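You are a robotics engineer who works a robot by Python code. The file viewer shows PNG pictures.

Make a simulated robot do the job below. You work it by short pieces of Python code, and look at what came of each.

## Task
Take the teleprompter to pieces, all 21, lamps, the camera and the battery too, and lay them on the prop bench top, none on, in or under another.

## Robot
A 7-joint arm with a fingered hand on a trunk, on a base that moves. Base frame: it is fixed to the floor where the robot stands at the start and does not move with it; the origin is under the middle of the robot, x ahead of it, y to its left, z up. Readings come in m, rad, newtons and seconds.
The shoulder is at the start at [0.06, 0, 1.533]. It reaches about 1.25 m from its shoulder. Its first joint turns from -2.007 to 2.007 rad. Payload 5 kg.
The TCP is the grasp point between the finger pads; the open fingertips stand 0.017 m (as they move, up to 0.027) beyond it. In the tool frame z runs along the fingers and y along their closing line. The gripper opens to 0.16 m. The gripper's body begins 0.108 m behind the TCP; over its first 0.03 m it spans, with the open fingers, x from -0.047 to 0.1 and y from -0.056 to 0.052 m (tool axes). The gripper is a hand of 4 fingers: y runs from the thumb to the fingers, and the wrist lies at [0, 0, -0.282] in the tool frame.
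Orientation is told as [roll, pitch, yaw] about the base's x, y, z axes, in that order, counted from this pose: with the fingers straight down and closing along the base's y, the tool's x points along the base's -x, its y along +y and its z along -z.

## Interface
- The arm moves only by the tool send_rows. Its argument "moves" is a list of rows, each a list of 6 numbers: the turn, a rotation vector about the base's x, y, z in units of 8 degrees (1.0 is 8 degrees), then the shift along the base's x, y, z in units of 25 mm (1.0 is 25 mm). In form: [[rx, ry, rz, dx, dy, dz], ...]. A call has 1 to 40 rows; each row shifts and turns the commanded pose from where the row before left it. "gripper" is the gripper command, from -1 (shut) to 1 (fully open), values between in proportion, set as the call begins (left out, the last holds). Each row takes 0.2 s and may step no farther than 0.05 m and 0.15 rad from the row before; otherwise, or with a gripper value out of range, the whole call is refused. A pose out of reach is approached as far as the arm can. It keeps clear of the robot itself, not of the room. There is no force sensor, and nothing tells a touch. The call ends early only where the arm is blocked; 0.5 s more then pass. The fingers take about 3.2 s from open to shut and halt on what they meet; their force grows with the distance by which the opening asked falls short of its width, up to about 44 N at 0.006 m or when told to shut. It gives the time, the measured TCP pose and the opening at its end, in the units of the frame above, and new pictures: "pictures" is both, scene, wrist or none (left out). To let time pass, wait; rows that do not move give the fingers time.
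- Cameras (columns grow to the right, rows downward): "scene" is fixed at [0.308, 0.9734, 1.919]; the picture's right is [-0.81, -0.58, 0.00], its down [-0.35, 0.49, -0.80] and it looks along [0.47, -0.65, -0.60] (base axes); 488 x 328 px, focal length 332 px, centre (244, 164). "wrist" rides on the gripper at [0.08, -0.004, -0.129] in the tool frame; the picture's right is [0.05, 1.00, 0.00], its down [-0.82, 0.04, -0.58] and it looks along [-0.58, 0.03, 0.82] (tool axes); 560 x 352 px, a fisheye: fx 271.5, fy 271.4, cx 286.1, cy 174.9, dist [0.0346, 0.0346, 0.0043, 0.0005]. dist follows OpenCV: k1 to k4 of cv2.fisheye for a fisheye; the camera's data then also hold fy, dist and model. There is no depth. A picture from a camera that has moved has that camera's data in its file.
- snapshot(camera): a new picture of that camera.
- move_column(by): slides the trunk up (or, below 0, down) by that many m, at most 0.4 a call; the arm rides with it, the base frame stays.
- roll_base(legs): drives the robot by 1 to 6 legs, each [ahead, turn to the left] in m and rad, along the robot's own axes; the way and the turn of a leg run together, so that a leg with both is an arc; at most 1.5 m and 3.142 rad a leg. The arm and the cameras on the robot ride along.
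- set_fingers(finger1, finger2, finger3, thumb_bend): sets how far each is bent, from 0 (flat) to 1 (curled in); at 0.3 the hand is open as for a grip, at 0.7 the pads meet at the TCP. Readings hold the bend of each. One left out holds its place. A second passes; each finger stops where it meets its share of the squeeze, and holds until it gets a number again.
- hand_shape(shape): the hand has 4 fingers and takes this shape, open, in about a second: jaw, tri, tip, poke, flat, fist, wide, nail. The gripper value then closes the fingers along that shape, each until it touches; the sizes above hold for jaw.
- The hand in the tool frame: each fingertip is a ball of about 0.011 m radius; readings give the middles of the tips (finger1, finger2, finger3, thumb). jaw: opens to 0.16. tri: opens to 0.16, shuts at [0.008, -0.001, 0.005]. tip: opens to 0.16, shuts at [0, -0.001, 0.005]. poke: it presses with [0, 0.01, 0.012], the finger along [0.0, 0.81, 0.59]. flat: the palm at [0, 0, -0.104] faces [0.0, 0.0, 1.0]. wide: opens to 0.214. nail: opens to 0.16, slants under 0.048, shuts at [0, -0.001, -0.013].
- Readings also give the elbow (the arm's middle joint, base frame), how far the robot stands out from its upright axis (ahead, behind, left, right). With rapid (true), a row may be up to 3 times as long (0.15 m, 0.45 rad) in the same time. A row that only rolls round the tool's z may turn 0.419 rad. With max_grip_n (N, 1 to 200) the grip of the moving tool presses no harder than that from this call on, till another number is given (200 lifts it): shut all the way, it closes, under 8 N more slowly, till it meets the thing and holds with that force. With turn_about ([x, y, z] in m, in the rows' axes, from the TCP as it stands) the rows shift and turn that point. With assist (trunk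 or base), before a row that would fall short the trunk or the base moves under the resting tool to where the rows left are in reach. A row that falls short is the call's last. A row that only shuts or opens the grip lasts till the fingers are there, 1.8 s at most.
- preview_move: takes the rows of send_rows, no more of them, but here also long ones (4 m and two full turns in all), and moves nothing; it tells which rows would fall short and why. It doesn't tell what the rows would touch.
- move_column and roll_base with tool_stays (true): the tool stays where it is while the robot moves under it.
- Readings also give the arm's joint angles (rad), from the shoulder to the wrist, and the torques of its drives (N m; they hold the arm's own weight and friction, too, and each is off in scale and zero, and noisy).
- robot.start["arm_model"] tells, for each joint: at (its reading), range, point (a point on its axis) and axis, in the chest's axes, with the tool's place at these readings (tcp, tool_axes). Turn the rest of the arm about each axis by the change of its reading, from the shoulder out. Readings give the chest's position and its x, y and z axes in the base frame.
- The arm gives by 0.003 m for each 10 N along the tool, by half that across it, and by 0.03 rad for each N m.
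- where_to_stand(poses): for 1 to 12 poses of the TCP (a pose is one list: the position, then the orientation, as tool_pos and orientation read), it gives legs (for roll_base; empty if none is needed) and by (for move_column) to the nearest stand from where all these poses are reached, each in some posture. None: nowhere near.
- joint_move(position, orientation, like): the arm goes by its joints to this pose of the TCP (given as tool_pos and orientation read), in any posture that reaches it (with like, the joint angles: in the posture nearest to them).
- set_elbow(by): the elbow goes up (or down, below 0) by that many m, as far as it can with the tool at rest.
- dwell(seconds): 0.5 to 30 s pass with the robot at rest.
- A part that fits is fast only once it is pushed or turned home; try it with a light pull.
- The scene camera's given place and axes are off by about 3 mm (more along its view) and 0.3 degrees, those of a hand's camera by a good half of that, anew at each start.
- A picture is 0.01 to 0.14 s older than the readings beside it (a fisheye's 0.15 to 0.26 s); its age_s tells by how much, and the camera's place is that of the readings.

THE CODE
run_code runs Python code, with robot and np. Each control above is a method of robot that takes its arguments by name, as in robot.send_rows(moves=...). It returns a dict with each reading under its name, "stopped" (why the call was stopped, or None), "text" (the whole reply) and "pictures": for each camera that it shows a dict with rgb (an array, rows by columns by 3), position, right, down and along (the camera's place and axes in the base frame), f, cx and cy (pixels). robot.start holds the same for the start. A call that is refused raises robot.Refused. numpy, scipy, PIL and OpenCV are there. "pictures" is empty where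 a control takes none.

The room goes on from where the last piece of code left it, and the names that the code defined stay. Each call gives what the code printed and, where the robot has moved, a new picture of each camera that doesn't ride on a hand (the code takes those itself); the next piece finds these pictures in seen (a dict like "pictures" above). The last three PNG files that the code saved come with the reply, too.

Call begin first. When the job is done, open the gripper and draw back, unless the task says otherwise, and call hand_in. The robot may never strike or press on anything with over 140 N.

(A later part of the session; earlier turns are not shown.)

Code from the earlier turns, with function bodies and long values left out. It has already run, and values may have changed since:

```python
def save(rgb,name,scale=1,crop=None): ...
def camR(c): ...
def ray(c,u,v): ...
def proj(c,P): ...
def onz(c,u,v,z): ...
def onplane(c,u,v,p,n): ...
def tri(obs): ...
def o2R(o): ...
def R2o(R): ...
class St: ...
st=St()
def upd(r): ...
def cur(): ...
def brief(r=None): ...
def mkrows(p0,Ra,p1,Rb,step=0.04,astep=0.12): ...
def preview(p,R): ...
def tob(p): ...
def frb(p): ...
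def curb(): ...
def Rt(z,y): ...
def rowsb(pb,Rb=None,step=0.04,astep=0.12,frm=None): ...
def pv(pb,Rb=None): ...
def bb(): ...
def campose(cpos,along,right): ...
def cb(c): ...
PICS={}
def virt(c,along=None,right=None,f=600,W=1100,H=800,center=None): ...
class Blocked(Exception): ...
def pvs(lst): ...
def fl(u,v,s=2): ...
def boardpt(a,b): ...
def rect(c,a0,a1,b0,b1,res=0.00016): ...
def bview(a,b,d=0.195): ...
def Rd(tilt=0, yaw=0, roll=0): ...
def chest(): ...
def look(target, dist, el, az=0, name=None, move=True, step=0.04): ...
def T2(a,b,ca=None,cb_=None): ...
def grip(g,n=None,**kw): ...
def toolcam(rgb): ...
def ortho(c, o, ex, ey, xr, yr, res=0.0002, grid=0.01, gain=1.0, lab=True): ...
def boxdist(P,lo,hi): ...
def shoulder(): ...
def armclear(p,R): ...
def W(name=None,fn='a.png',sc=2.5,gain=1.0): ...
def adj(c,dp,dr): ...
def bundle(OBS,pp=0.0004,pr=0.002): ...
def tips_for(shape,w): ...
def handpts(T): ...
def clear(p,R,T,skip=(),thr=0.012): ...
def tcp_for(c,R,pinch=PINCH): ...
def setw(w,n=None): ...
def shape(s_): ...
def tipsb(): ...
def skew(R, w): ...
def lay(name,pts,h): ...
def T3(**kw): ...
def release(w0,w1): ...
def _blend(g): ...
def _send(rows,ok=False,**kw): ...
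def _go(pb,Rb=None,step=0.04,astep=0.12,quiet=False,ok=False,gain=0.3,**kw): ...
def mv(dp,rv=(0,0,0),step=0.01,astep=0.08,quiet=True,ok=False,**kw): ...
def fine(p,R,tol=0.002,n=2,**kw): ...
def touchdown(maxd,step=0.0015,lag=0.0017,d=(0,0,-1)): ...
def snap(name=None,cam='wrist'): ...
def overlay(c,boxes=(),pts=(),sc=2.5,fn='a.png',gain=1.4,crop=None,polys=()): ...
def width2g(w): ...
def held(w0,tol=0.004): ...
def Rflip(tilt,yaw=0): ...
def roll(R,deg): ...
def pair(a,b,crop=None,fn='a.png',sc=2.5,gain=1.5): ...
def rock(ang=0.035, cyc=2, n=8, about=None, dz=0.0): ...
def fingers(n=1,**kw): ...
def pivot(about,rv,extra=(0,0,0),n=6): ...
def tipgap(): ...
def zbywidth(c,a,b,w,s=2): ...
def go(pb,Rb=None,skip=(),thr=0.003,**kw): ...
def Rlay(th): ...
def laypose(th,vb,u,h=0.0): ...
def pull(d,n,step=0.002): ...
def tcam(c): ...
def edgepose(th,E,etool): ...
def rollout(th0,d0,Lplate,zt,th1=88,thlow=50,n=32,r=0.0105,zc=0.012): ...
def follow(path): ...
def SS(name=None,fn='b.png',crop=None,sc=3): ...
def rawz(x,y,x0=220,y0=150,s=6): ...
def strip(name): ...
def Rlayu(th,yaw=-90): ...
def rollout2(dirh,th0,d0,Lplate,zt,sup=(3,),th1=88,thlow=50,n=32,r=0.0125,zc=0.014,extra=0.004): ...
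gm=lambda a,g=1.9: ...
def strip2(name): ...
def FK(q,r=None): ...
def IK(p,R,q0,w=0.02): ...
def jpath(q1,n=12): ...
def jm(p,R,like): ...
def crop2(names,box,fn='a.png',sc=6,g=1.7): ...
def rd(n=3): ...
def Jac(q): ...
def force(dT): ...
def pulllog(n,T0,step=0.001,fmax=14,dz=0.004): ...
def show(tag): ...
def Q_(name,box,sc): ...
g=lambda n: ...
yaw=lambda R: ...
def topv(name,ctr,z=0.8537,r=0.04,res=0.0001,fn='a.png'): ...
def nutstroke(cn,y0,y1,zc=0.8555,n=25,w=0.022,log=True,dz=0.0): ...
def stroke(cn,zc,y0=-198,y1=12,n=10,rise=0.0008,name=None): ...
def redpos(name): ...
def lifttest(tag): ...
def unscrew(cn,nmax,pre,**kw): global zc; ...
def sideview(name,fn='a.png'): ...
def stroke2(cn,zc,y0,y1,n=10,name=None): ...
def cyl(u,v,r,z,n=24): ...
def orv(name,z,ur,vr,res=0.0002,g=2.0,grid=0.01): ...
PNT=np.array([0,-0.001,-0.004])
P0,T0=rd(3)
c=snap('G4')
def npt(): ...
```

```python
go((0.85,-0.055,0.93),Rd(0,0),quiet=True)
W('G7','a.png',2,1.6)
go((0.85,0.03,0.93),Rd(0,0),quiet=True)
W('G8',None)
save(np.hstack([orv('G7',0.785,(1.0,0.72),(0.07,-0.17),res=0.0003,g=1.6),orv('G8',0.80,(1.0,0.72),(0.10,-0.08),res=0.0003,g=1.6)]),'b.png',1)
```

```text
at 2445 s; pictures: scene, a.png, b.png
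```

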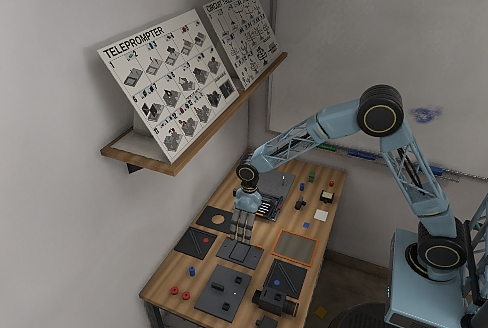

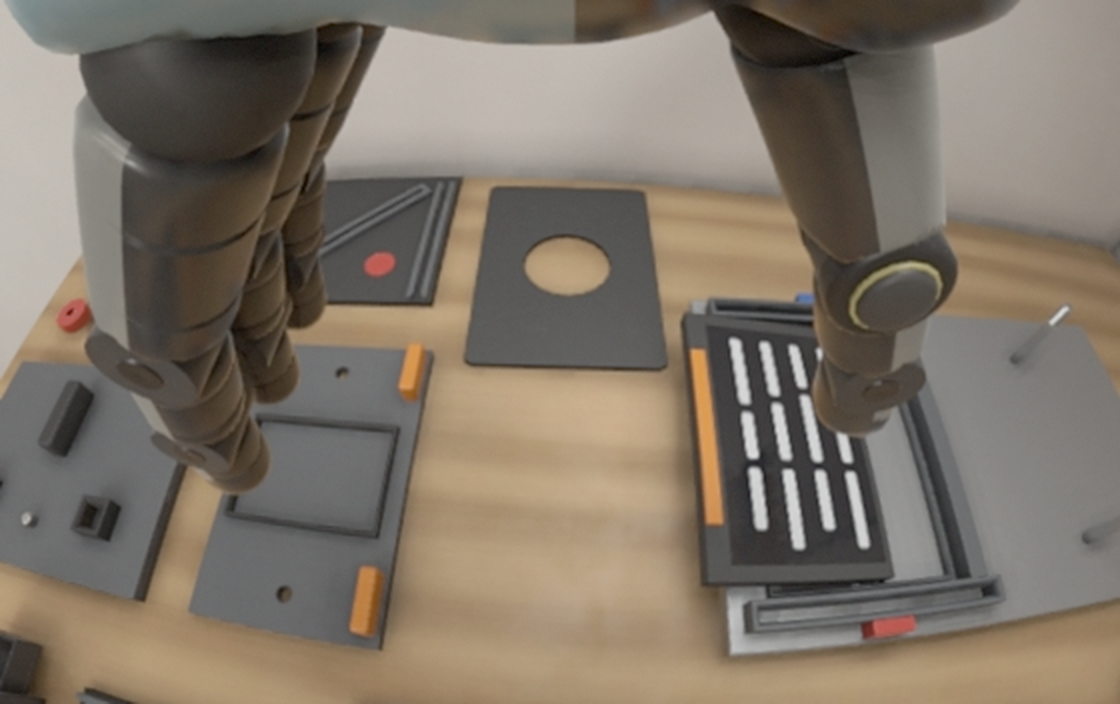

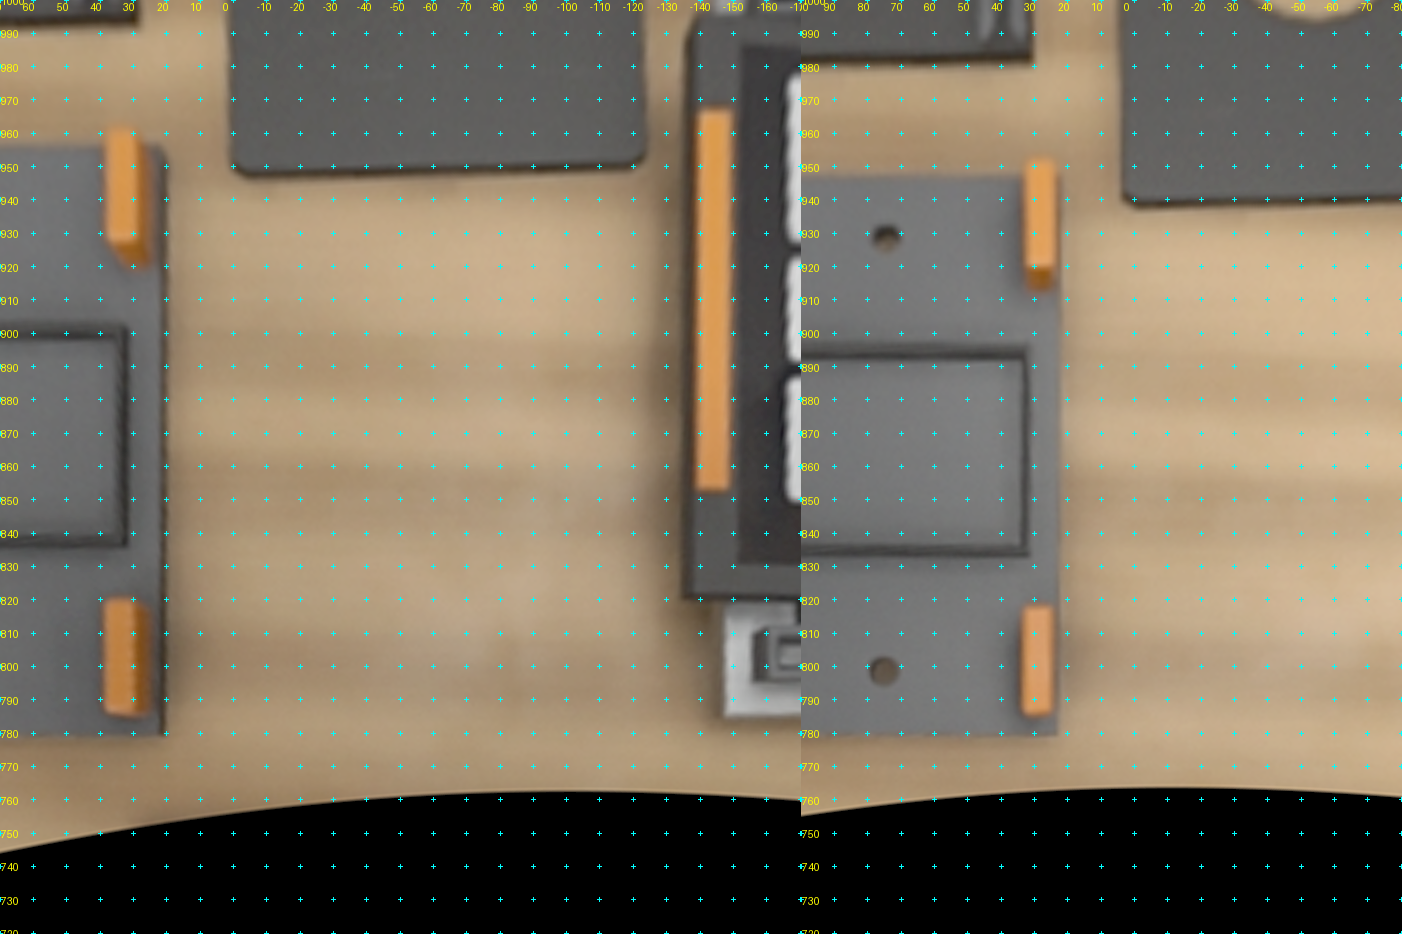

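```python
print(setw(0.120)); print(np.round(st.r['fingertips'],4).tolist())
RT=Rd(0,-0.3,3.9)
tp=np.array([0.896,-0.1797,0.816])
go(tp+[0,0,0.08],RT,quiet=True)
fine(tp+[0,0,0.02],RT,skip=('rails',),tol=0.001,step=0.02)
c=snap('H1')
fine(tp+[0,0,0.004],RT,skip=('rails','base'),tol=0.001,step=0.006)
P0,T0=rd(3)
for i in range(7):
    mv((0,0,-0.001)); P=show('dn')
    if P[2]-st.cmd[0][2]>0.0016 and i>1: break
print(tipsb().round(4))
W('H2','a.png',2.5,1.8)
```

```text
0.1202
[[0.0306, 0.0697, 0.006], [-0.0003, 0.0695, 0.0057], [-0.0301, 0.0696, 0.0065], [0.0001, -0.0728, 0.0047]]
t 2450.3 P [ 0.8964 -0.1795  0.8365] z [-0.001  0.07  -0.998] y [0.008 0.998 0.07 ] w 0.1201 stop None q [ 0.35  0.76  0.1   1.62 -0.    0.79 -1.83] elb [ 0.55 -0.13  1.42]
t 2452.2 P [ 0.8956 -0.1796  0.8192] z [-0.001  0.072 -0.997] y [0.008 0.997 0.072] w 0.1201 stop None q [ 0.33  0.78  0.09  1.62  0.01  0.77 -1.84] elb [ 0.56 -0.13  1.41]
dn [ 0.8973 -0.1808  0.8196] -0.8 [-0.3 -0.4  1.2] 0.1423
dn [ 0.8973 -0.1808  0.8197] -1.9 [-1.3 -0.6  0.5] 0.1423
dn [ 0.8962 -0.1806  0.8181] -1.3 [ 0.9  0.1 -0. ] 0.1423
dn [ 0.8963 -0.1806  0.8175] -1.7 [ 0.1 -0.3 -1.8] 0.1425
[[ 0.8662 -0.1104  0.8162]
 [ 0.8971 -0.1109  0.8165]
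 [ 0.9269 -0.1109  0.8158]
 [ 0.8954 -0.2532  0.8088]]
at 2457 s; pictures: scene, a.png
```

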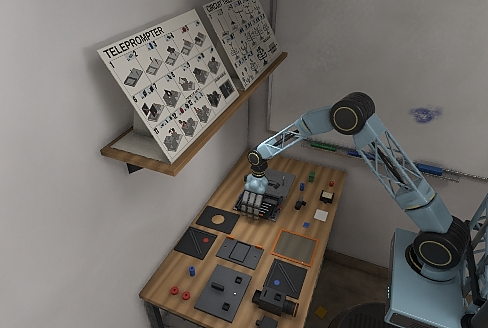

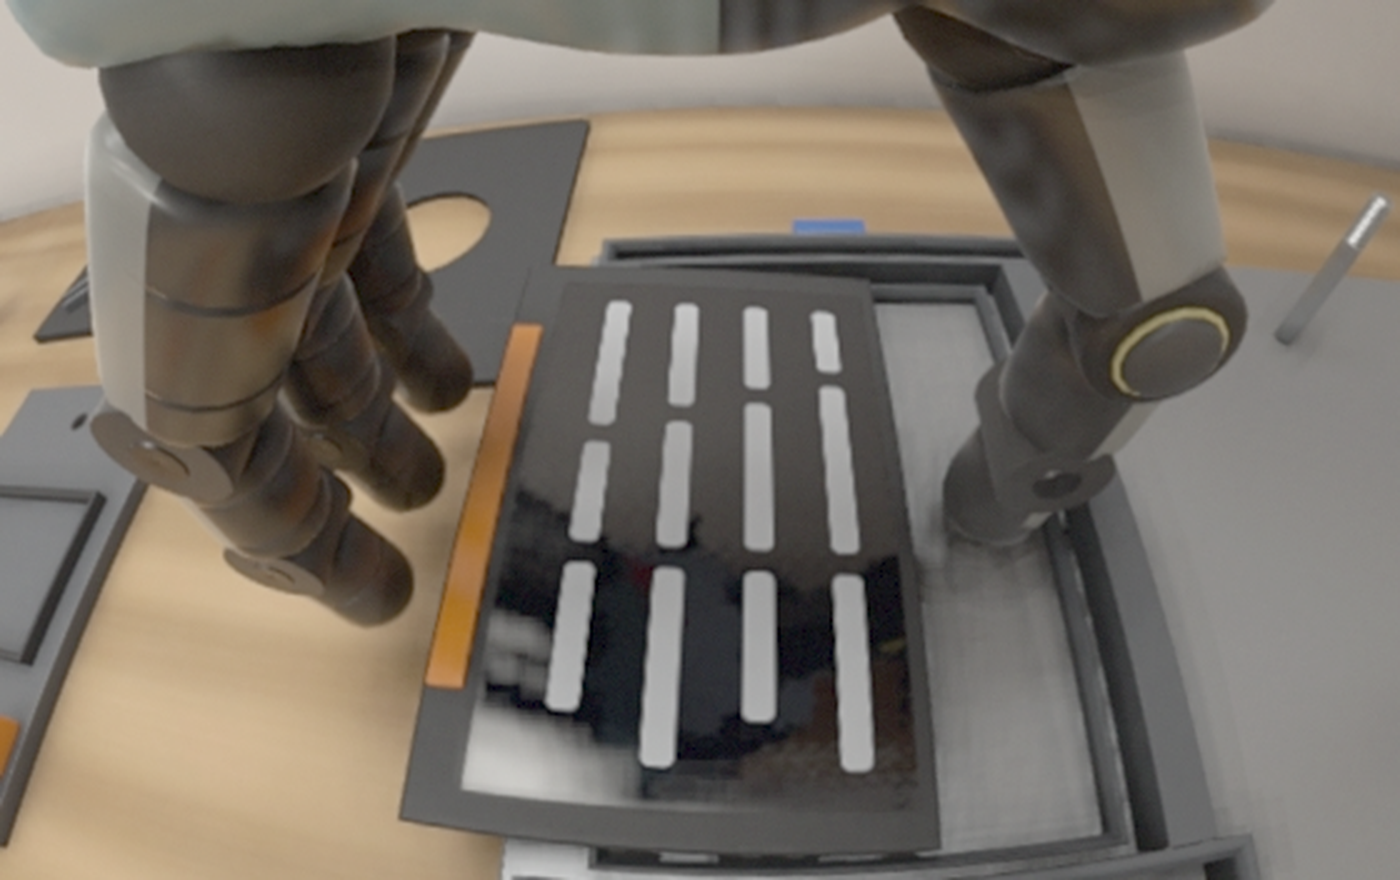

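```python
print(setw(0.110))
pivot(tipsb()[3],(np.radians(-0.8),0,0),n=2); show('rolled')
for i in range(5):
    mv((0,0,-0.0008)); P=show('dn'); print(tipsb()[[1,3]].round(4).tolist())
    if P[2]-st.cmd[0][2]>0.0022: break
W('H3','a.png',2.5,1.8)
```

```text
0.1102
rolled [ 0.8946 -0.1795  0.815 ] -0.2 [ 1.6 -0.7 -1.9] 0.132
dn [ 0.8947 -0.1796  0.8144] -0.4 [ 0.7 -1.3 -2.4] 0.132
[[0.8949, -0.1152, 0.812], [0.8937, -0.2471, 0.8071]]
dn [ 0.8947 -0.1795  0.8147] -1.5 [-0.8 -1.  -2.1] 0.132
[[0.8951, -0.1151, 0.8122], [0.894, -0.247, 0.8068]]
dn [ 0.8966 -0.1794  0.8154] -3.0 [ 1.9 -1.5 -6. ] 0.1327
[[0.8969, -0.115, 0.8128], [0.8961, -0.2477, 0.8083]]
at 2464 s; pictures: scene, a.png
```

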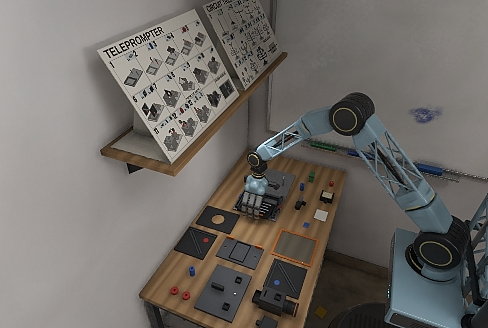

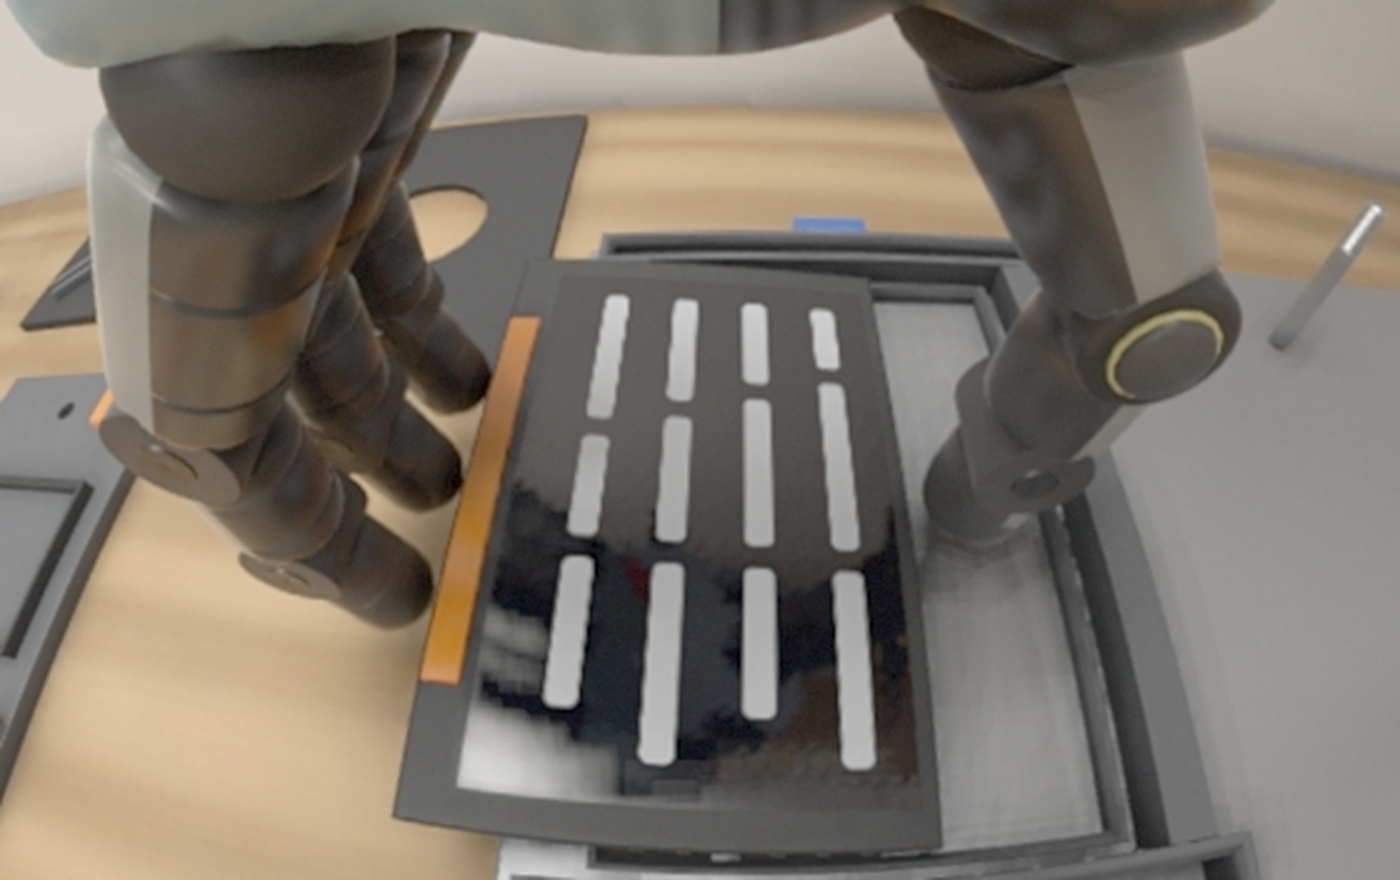

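```python
mv((0,0.0008,0.0012)); show('eased')
print(setw(0,18)); print(np.round(st.r['fingertips'],4).tolist()); show('closed'); print(tipsb().round(4))
snap('H4')
pulllog(8,T0,step=0.0015,fmax=14,dz=0.008)
W('H5','a.png',2.5,1.8)
```

```text
eased [ 0.8966 -0.1792  0.816 ] -2.4 [ 2.3 -0.8 -3.9] 0.1327
0.0951
[[0.0304, 0.0578, 0.0059], [-0.0003, 0.0577, 0.0055], [-0.0305, 0.0567, 0.0057], [-0.0001, -0.0635, 0.004]]
closed [ 0.8967 -0.1793  0.8158] -2.2 [-0.7  0.4 -3.1] 0.1212
[[ 0.8667 -0.1211  0.8126]
 [ 0.8974 -0.1214  0.8131]
 [ 0.9276 -0.1226  0.813 ]
 [ 0.8965 -0.2426  0.8087]]
[ 0.8971 -0.1796  0.815 ] 0.1 [ 0.  -0.5 -1.9] 0.1212
[ 0.8972 -0.1796  0.8153] 1.3 [ 0.6 -0.3  2.2] 0.1212
[ 0.8976 -0.1788  0.8224] -4.3 [-0.8 -3.6 -7.9] 0.1049
at 2470 s; pictures: scene, a.png
```

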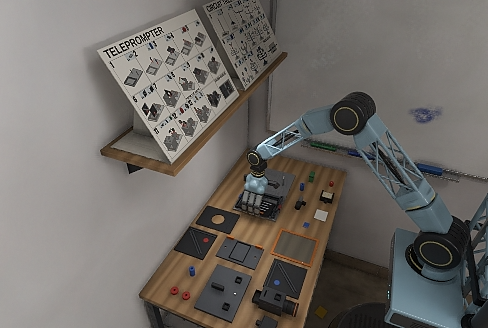

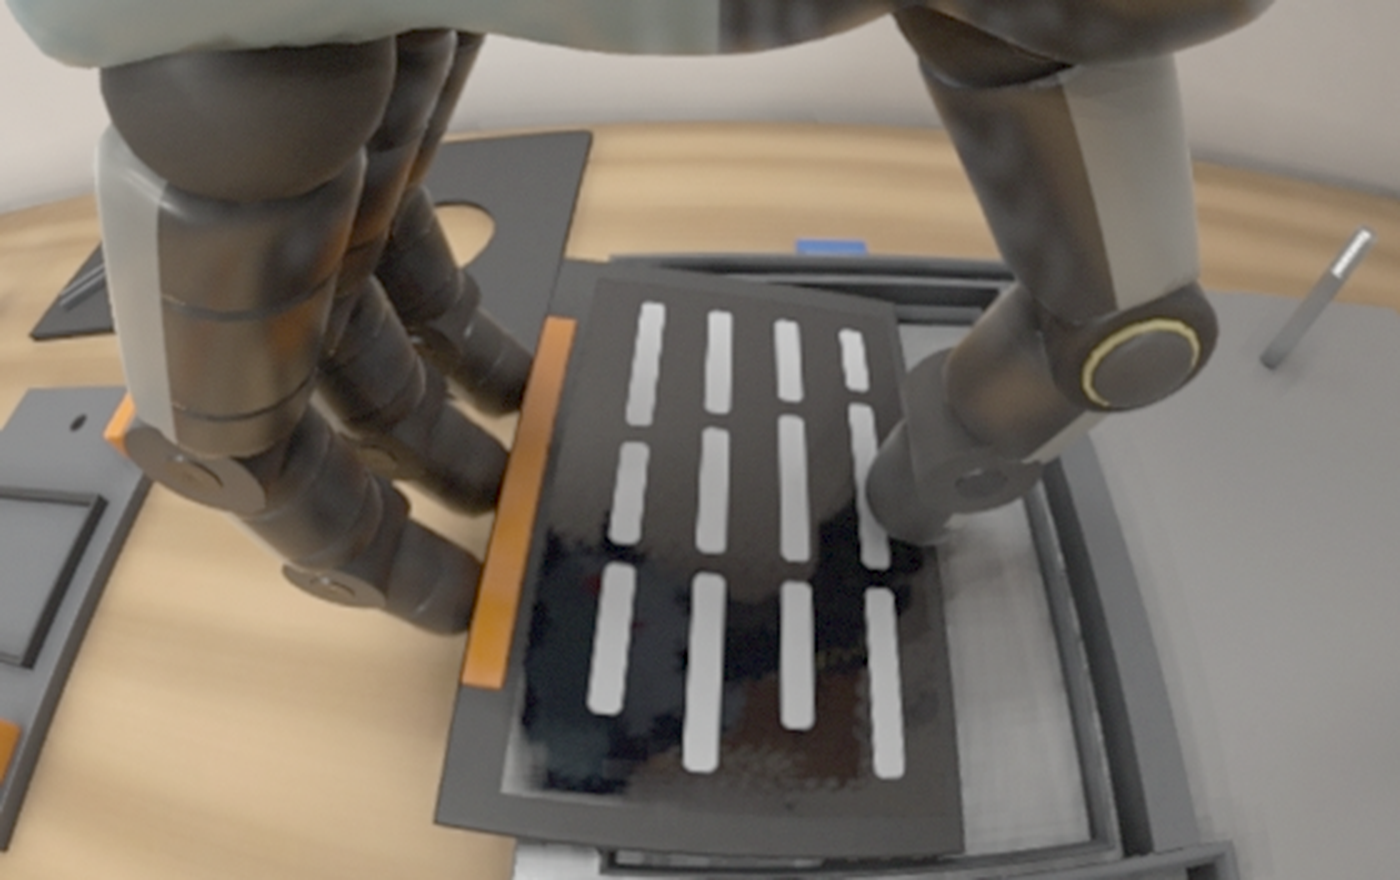

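```python
show('now'); print(tipsb().round(4), st.r['gripper_width'])
mv((0,0.005,0.002),step=0.002); show('fwd')
pivot(tipsb()[3],(np.radians(-3.0),0,0),n=4); show('down'); print(tipsb().round(4), st.r['gripper_width'])
W('H6','a.png',2.5,1.8)
```

```text
now [ 0.8976 -0.1789  0.8224] -4.3 [ 1.2 -3.7 -8.8] 0.1049
[[ 0.8678 -0.1266  0.818 ]
 [ 0.8985 -0.1269  0.8185]
 [ 0.928  -0.1284  0.8184]
 [ 0.8973 -0.2318  0.8164]] 0.0815
fwd [ 0.8964 -0.1748  0.8239] -3.8 [-2.4  1.7 -3.6] 0.1042
down [ 0.8976 -0.1739  0.8198] -2.6 [-0.8 -0.8 -4.8] 0.1042
[[ 0.868  -0.1244  0.813 ]
 [ 0.8973 -0.1242  0.8139]
 [ 0.9274 -0.1241  0.8138]
 [ 0.8973 -0.2284  0.8152]] 0.0813
at 2474 s; pictures: scene, a.png
```

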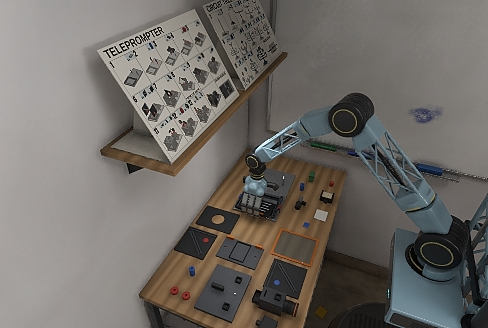

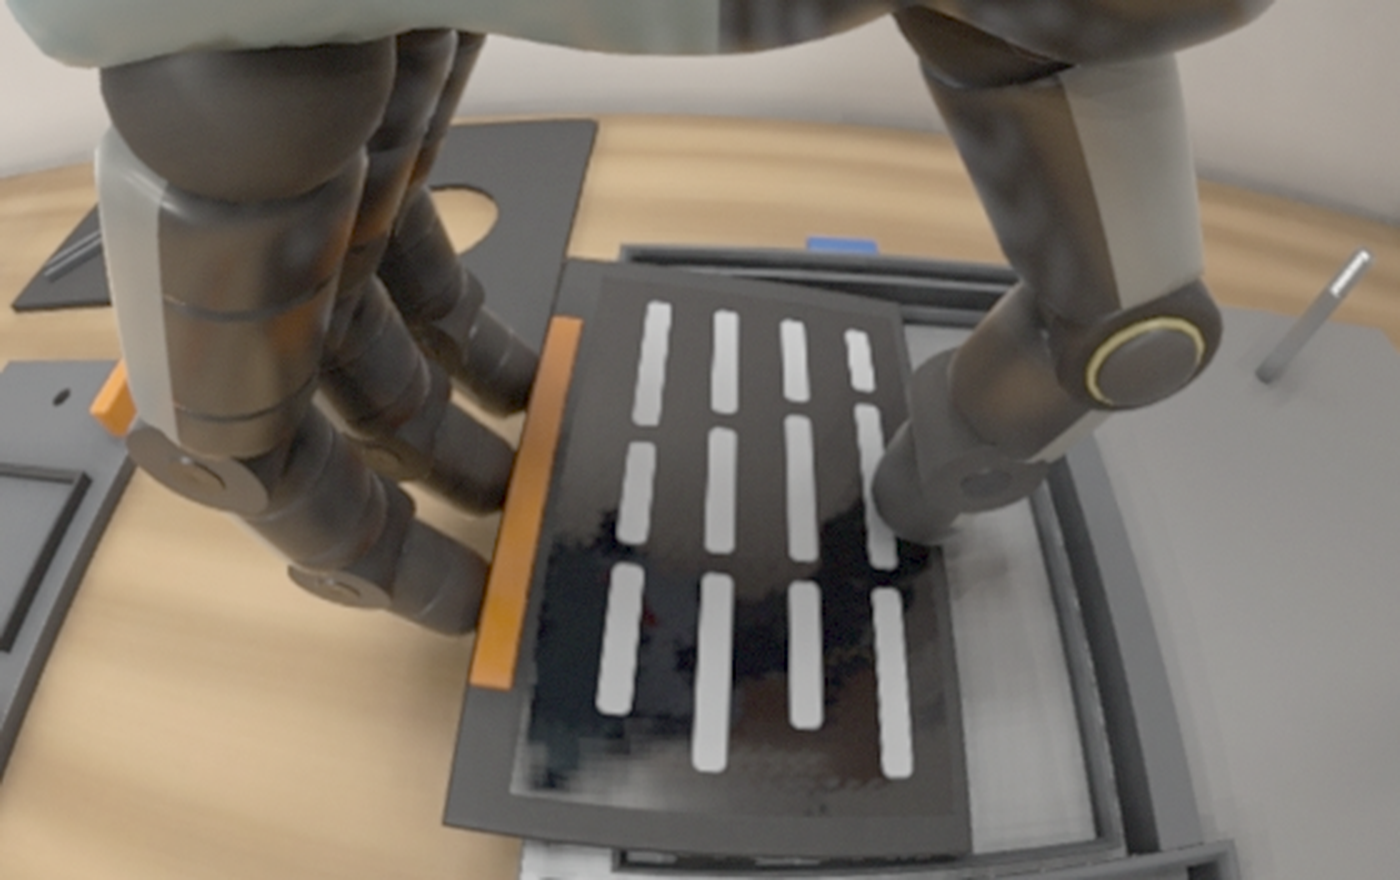

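```python
grip(width2g(0.084)); show('o1')
pivot(tipsb()[1],(np.radians(-2.5),0,0),n=3); show('thumb up')
grip(width2g(0.092)); show('o2')
mv((0,0,0.01),step=0.003)
grip(width2g(0.12))
go((0.86,-0.18,0.89),Rd(0,0),quiet=True,skip=('rails',))
setw(0.16)
W('H7','a.png',2,1.8)
save(orv('H7',0.808,(1.01,0.78),(-0.10,-0.31),res=0.00025),'b.png',1)
```

```text
o1 [ 0.8975 -0.1737  0.8201] -2.9 [ 1.4 -3.  -7. ] 0.1068
thumb up [ 0.8973 -0.174   0.8197] -0.3 [-1.2 -2.3 -0.4] 0.1068
o2 [ 0.8975 -0.174   0.8197] -0.3 [ 1.1 -1.2 -0.7] 0.1151
at 2482 s; pictures: scene, a.png, b.png
```

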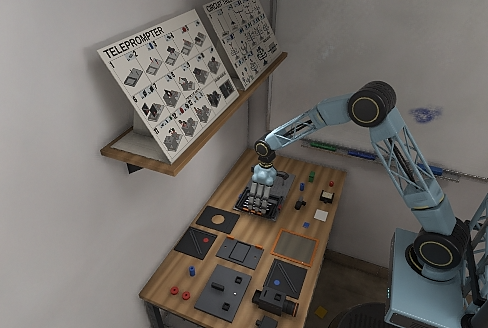

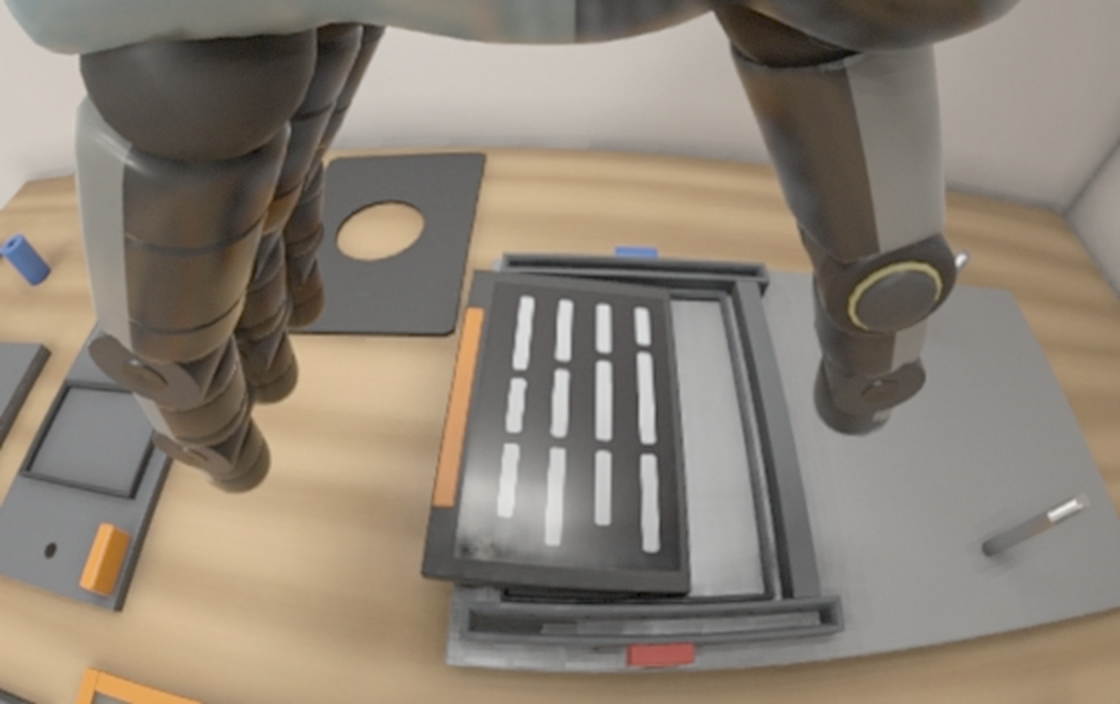

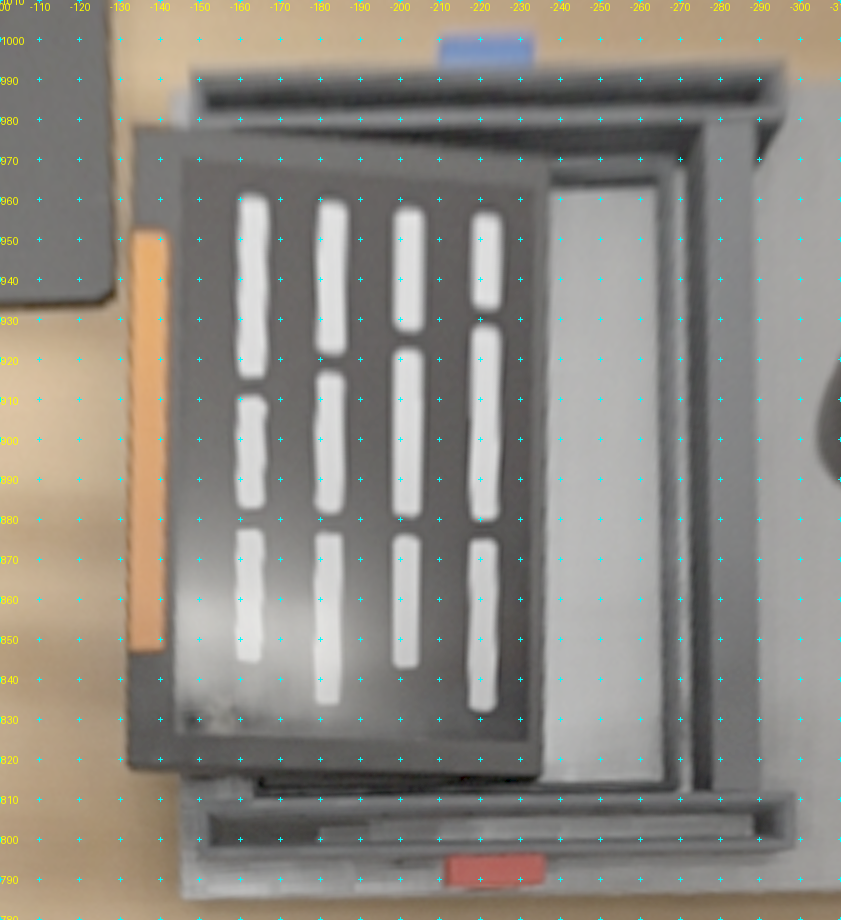

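```python
print(setw(0.114))
RT=Rd(0,-180.6,-1.8)
print(pvs([((0.89,-0.18,0.92),Rd(0,-90)),((0.896,-0.185,0.92),RT),((0.896,-0.185,0.812),RT),((0.85,-0.063,0.83),RT),((0.85,-0.063,0.795),RT)]))
go((0.89,-0.18,0.92),Rd(0,-90),quiet=True)
go((0.896,-0.185,0.90),Rd(0,-180),quiet=True)
tp=np.array([0.896,-0.1845,0.8138])
fine(tp+[0,0,0.02],RT,skip=('rails',),tol=0.001,step=0.02)
print(tipsb().round(4))
W('H8','a.png',2.5,1.8)
```

```text
0.1136
11 every row is in reach
t 2493.2 P [ 0.8956 -0.1842  0.8334] z [ 0.006  0.029 -1.   ] y [-0.007 -1.    -0.029] w 0.1136 stop None q [-0.16  0.85 -0.62  1.63  0.65  0.88  0.85] elb [0.6  0.04 1.39]
[[ 0.9249 -0.2515  0.8249]
 [ 0.895  -0.2514  0.8252]
 [ 0.865  -0.2505  0.825 ]
 [ 0.896  -0.1137  0.8315]]
at 2494 s; pictures: scene, a.png
```

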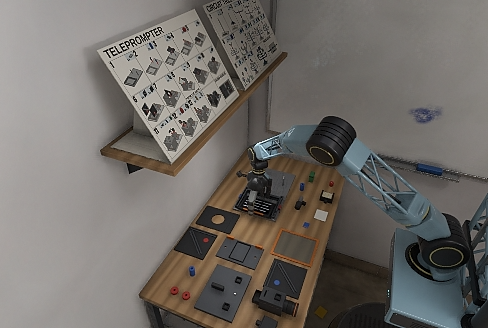

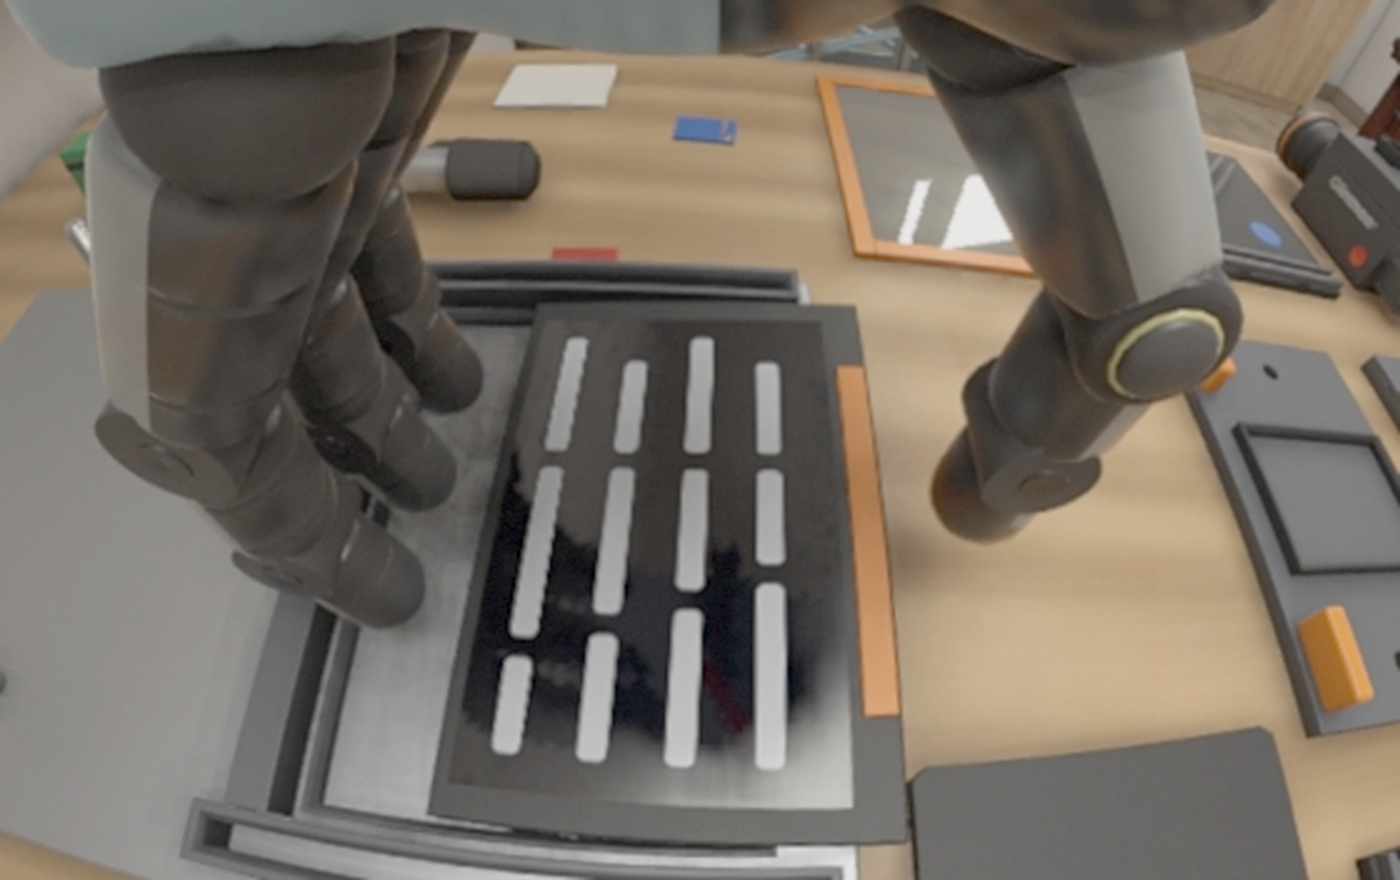

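```python
fine(tp+[0,-0.0005,0.004],RT,skip=('rails','base'),tol=0.001,step=0.005)
P0,T0=rd(3)
for i in range(9):
    mv((0,0,-0.001)); P=show('dn'); print(tipsb()[:,2].round(4).tolist())
    if P[2]-st.cmd[0][2]>0.002 and i>1: break
print(tipsb().round(4))
W('H9','a.png',2.5,1.8)
```

```text
Traceback (most recent call last):
  File "code275", line 1, in <module>
    fine(tp+[0,-0.0005,0.004],RT,skip=('rails','base'),tol=0.001,step=0.005)
    ~~~~^^^^^^^^^^^^^^^^^^^^^^^^^^^^^^^^^^^^^^^^^^^^^^^^^^^^^^^^^^^^^^^^^^^^
  File "code57", line 33, in fine
    go(p,R,quiet=True)
    ~~^^^^^^^^^^^^^^^^
  File "code103", line 9, in go
    if cl: raise Blocked('hand clearance %s at %.2f'%(cl,t))
           ^^^^^^^^^^^^^^^^^^^^^^^^^^^^^^^^^^^^^^^^^^^^^^^^^
Blocked: hand clearance [('base', 'f1.0', 3.0)] at 1.00
at 2495 s; pictures: scene
```

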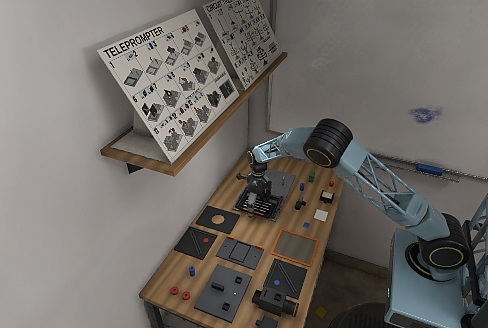

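```python
bb()
P0,T0=rd(3)
for i in range(9):
    mv((0,0,-0.001)); P=show('dn'); print(tipsb()[:,2].round(4).tolist())
    if P[2]-st.cmd[0][2]>0.002 and i>1: break
print(tipsb().round(4))
W('H9','a.png',2.5,1.8)
```

```text
t 2495.3 P [ 0.8974 -0.1853  0.8184] z [-0.003  0.027 -1.   ] y [-0.017 -0.999 -0.027] w 0.1136 stop None q [-0.15  0.88 -0.62  1.62  0.65  0.88  0.86] elb [0.6  0.03 1.38]
dn [ 0.8968 -0.1851  0.8167] 0.3 [-0.8  0.1  0.1] 0.1378
[0.8079, 0.8085, 0.8086, 0.8148]
dn [ 0.8968 -0.1864  0.817 ] -1.0 [ 0.2  0.1 -0.6] 0.1378
[0.8082, 0.8088, 0.8089, 0.8151]
dn [ 0.8961 -0.1837  0.8148] 0.2 [ 0.1  0.6 -2. ] 0.1381
[0.8063, 0.8059, 0.807, 0.8127]
dn [ 0.8962 -0.1838  0.8146] -0.6 [ 1.   0.5 -4.8] 0.1383
[0.8062, 0.8066, 0.8069, 0.8123]
dn [ 0.8966 -0.1848  0.8141] -1.1 [-0.5  0.3 -4.6] 0.1383
[0.8062, 0.8065, 0.8068, 0.8114]
dn [ 0.8967 -0.1846  0.8138] -1.8 [-0.7  0.6 -7.2] 0.1383
[0.806, 0.8065, 0.8067, 0.8109]
dn [ 0.8966 -0.1849  0.8141] -3.1 [-0.2 -0.2 -8.2] 0.138
[0.8072, 0.8071, 0.8069, 0.8113]
[[ 0.9249 -0.2521  0.8072]
 [ 0.8955 -0.2524  0.8071]
 [ 0.8654 -0.2517  0.8069]
 [ 0.8977 -0.1145  0.8113]]
at 2502 s; pictures: scene, a.png
```

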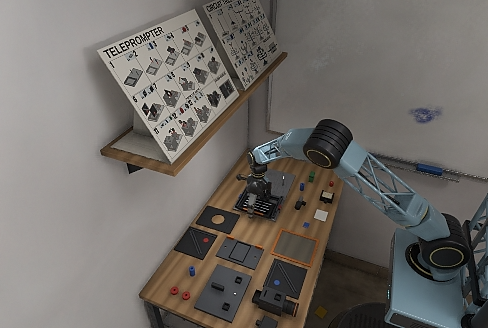

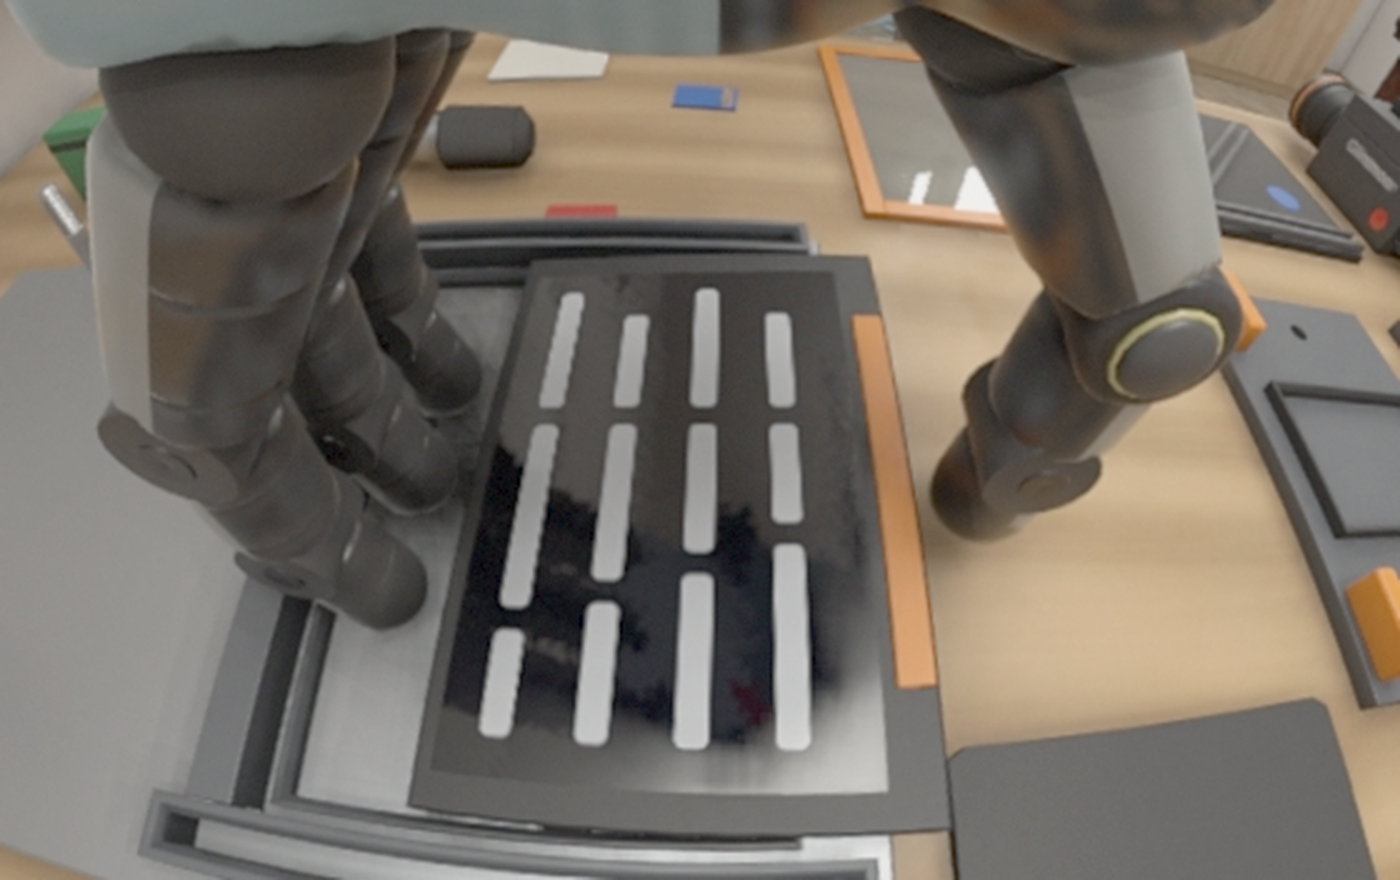

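```python
mv((0,0,0.0012)); show('eased')
print(setw(0,12)); print(np.round(st.r['fingertips'],4).tolist()); show('closed'); print(tipsb().round(4))
snap('H10')
pulllog(9,T0,step=0.001,fmax=14,dz=0.005)
print(tipsb().round(4))
W('H11','a.png',2.5,1.8)
```

```text
eased [ 0.8966 -0.1849  0.8141] -1.9 [ 0.4  0.1 -7.7] 0.1379
0.097
[[0.0302, 0.0579, 0.0059], [0.0, 0.0582, 0.0063], [-0.0293, 0.0595, 0.0064], [-0.0001, -0.0643, 0.0041]]
closed [ 0.8953 -0.1862  0.8145] -2.3 [ 0.3  2.1 -7.3] 0.1225
[[ 0.9245 -0.2445  0.8076]
 [ 0.8943 -0.2443  0.8072]
 [ 0.8649 -0.2451  0.8071]
 [ 0.8963 -0.1218  0.8115]]
[ 0.8953 -0.1862  0.8145] -1.3 [-0.7  1.2 -5.9] 0.1225
[ 0.8954 -0.1859  0.8147] -0.5 [ 0.2  0.4 -5. ] 0.1225
[ 0.8954 -0.1859  0.8149] 0.3 [ 0.5  0.7 -1. ] 0.1225
[ 0.8955 -0.1857  0.8153] 0.9 [ 1.9 -0.1  2.1] 0.1216
[ 0.897  -0.186   0.8152] 2.0 [ 1.  -0.5  0.9] 0.1216
[ 0.8975 -0.1865  0.8153] 2.9 [ 2.9 -0.2  0.9] 0.1216
[ 0.8972 -0.1845  0.8179] 1.3 [-0.6  0.3  3.2] 0.1216
[ 0.8976 -0.1857  0.8191] 1.1 [ 1.3 -0.7  0.5] 0.1216
[ 0.8978 -0.1858  0.8205] 0.7 [-0.   0.5  2.1] 0.1216
[[ 0.927  -0.244   0.8126]
 [ 0.8975 -0.2429  0.812 ]
 [ 0.8675 -0.2446  0.8122]
 [ 0.8988 -0.1214  0.8185]]
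at 2514 s; pictures: scene, a.png
```

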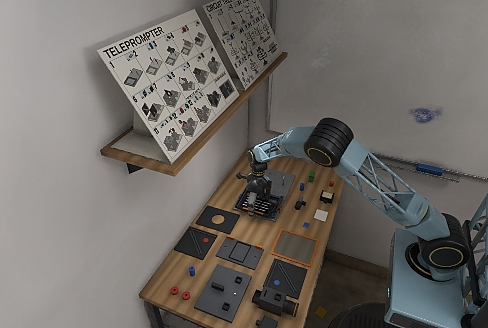

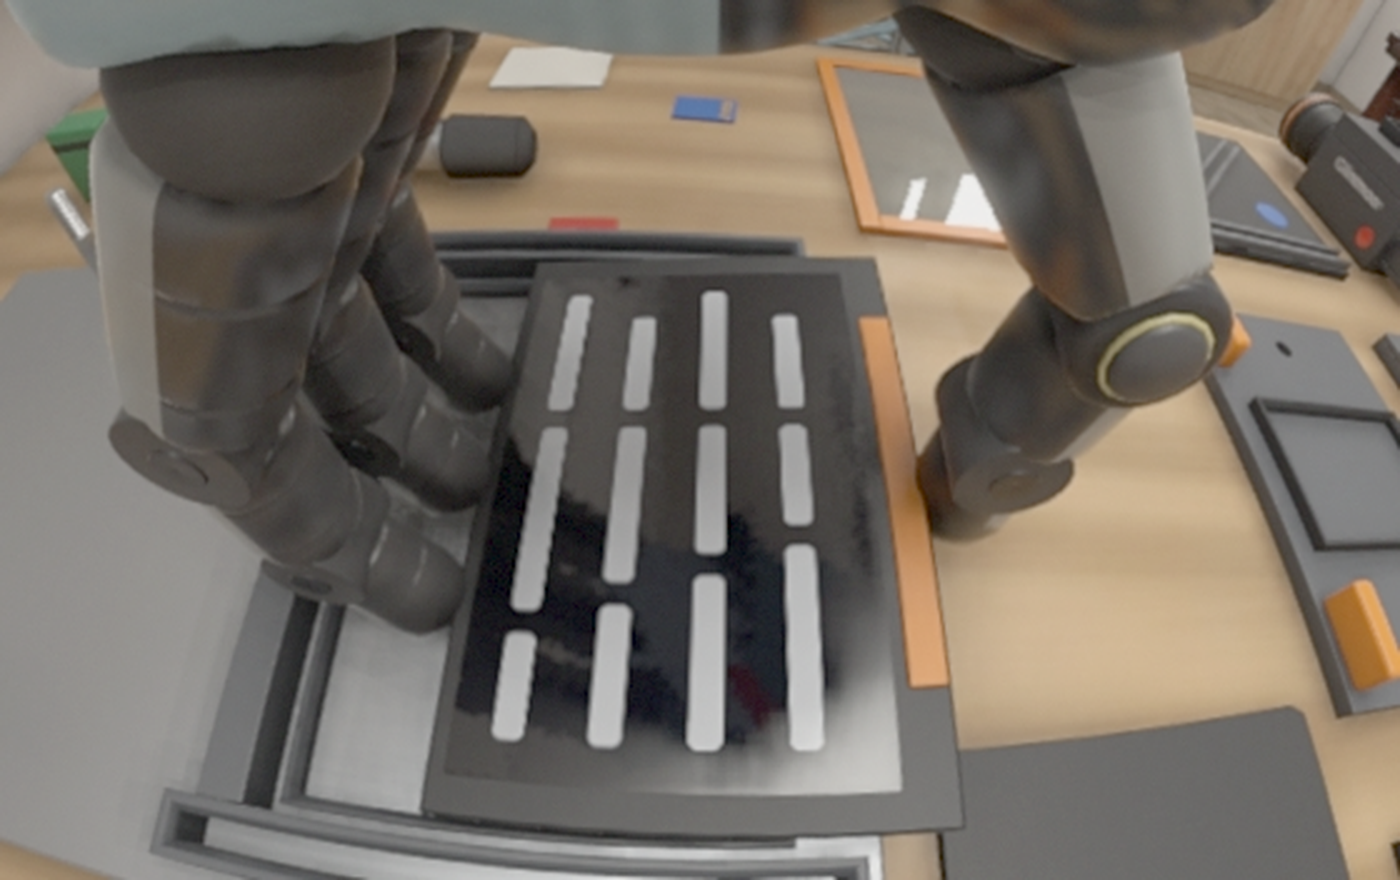

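```python
pivot(tipsb()[3],(np.radians(-4.2),0,0),n=5); show('level')
snap('H12'); upd(robot.dwell(seconds=3)); snap('H13'); print(tipsb().round(4),tipgap())
save(np.vstack([np.hstack([gm(np.rot90(PICS[n]['rgb'],2)[95:345,150:400],2.0) for n in ns]) for ns in (('H10','H11'),('H12','H13'))]),'a.png',2.6)
```

```text
level [ 0.8956 -0.1861  0.8257] 0.1 [ 1.  -0.7  2.1] 0.1216
[[ 0.9247 -0.2448  0.8218]
 [ 0.8951 -0.2437  0.8213]
 [ 0.8652 -0.2453  0.8218]
 [ 0.8966 -0.1221  0.8189]] 0.12159999999999999
at 2520 s; pictures: scene, a.png
```

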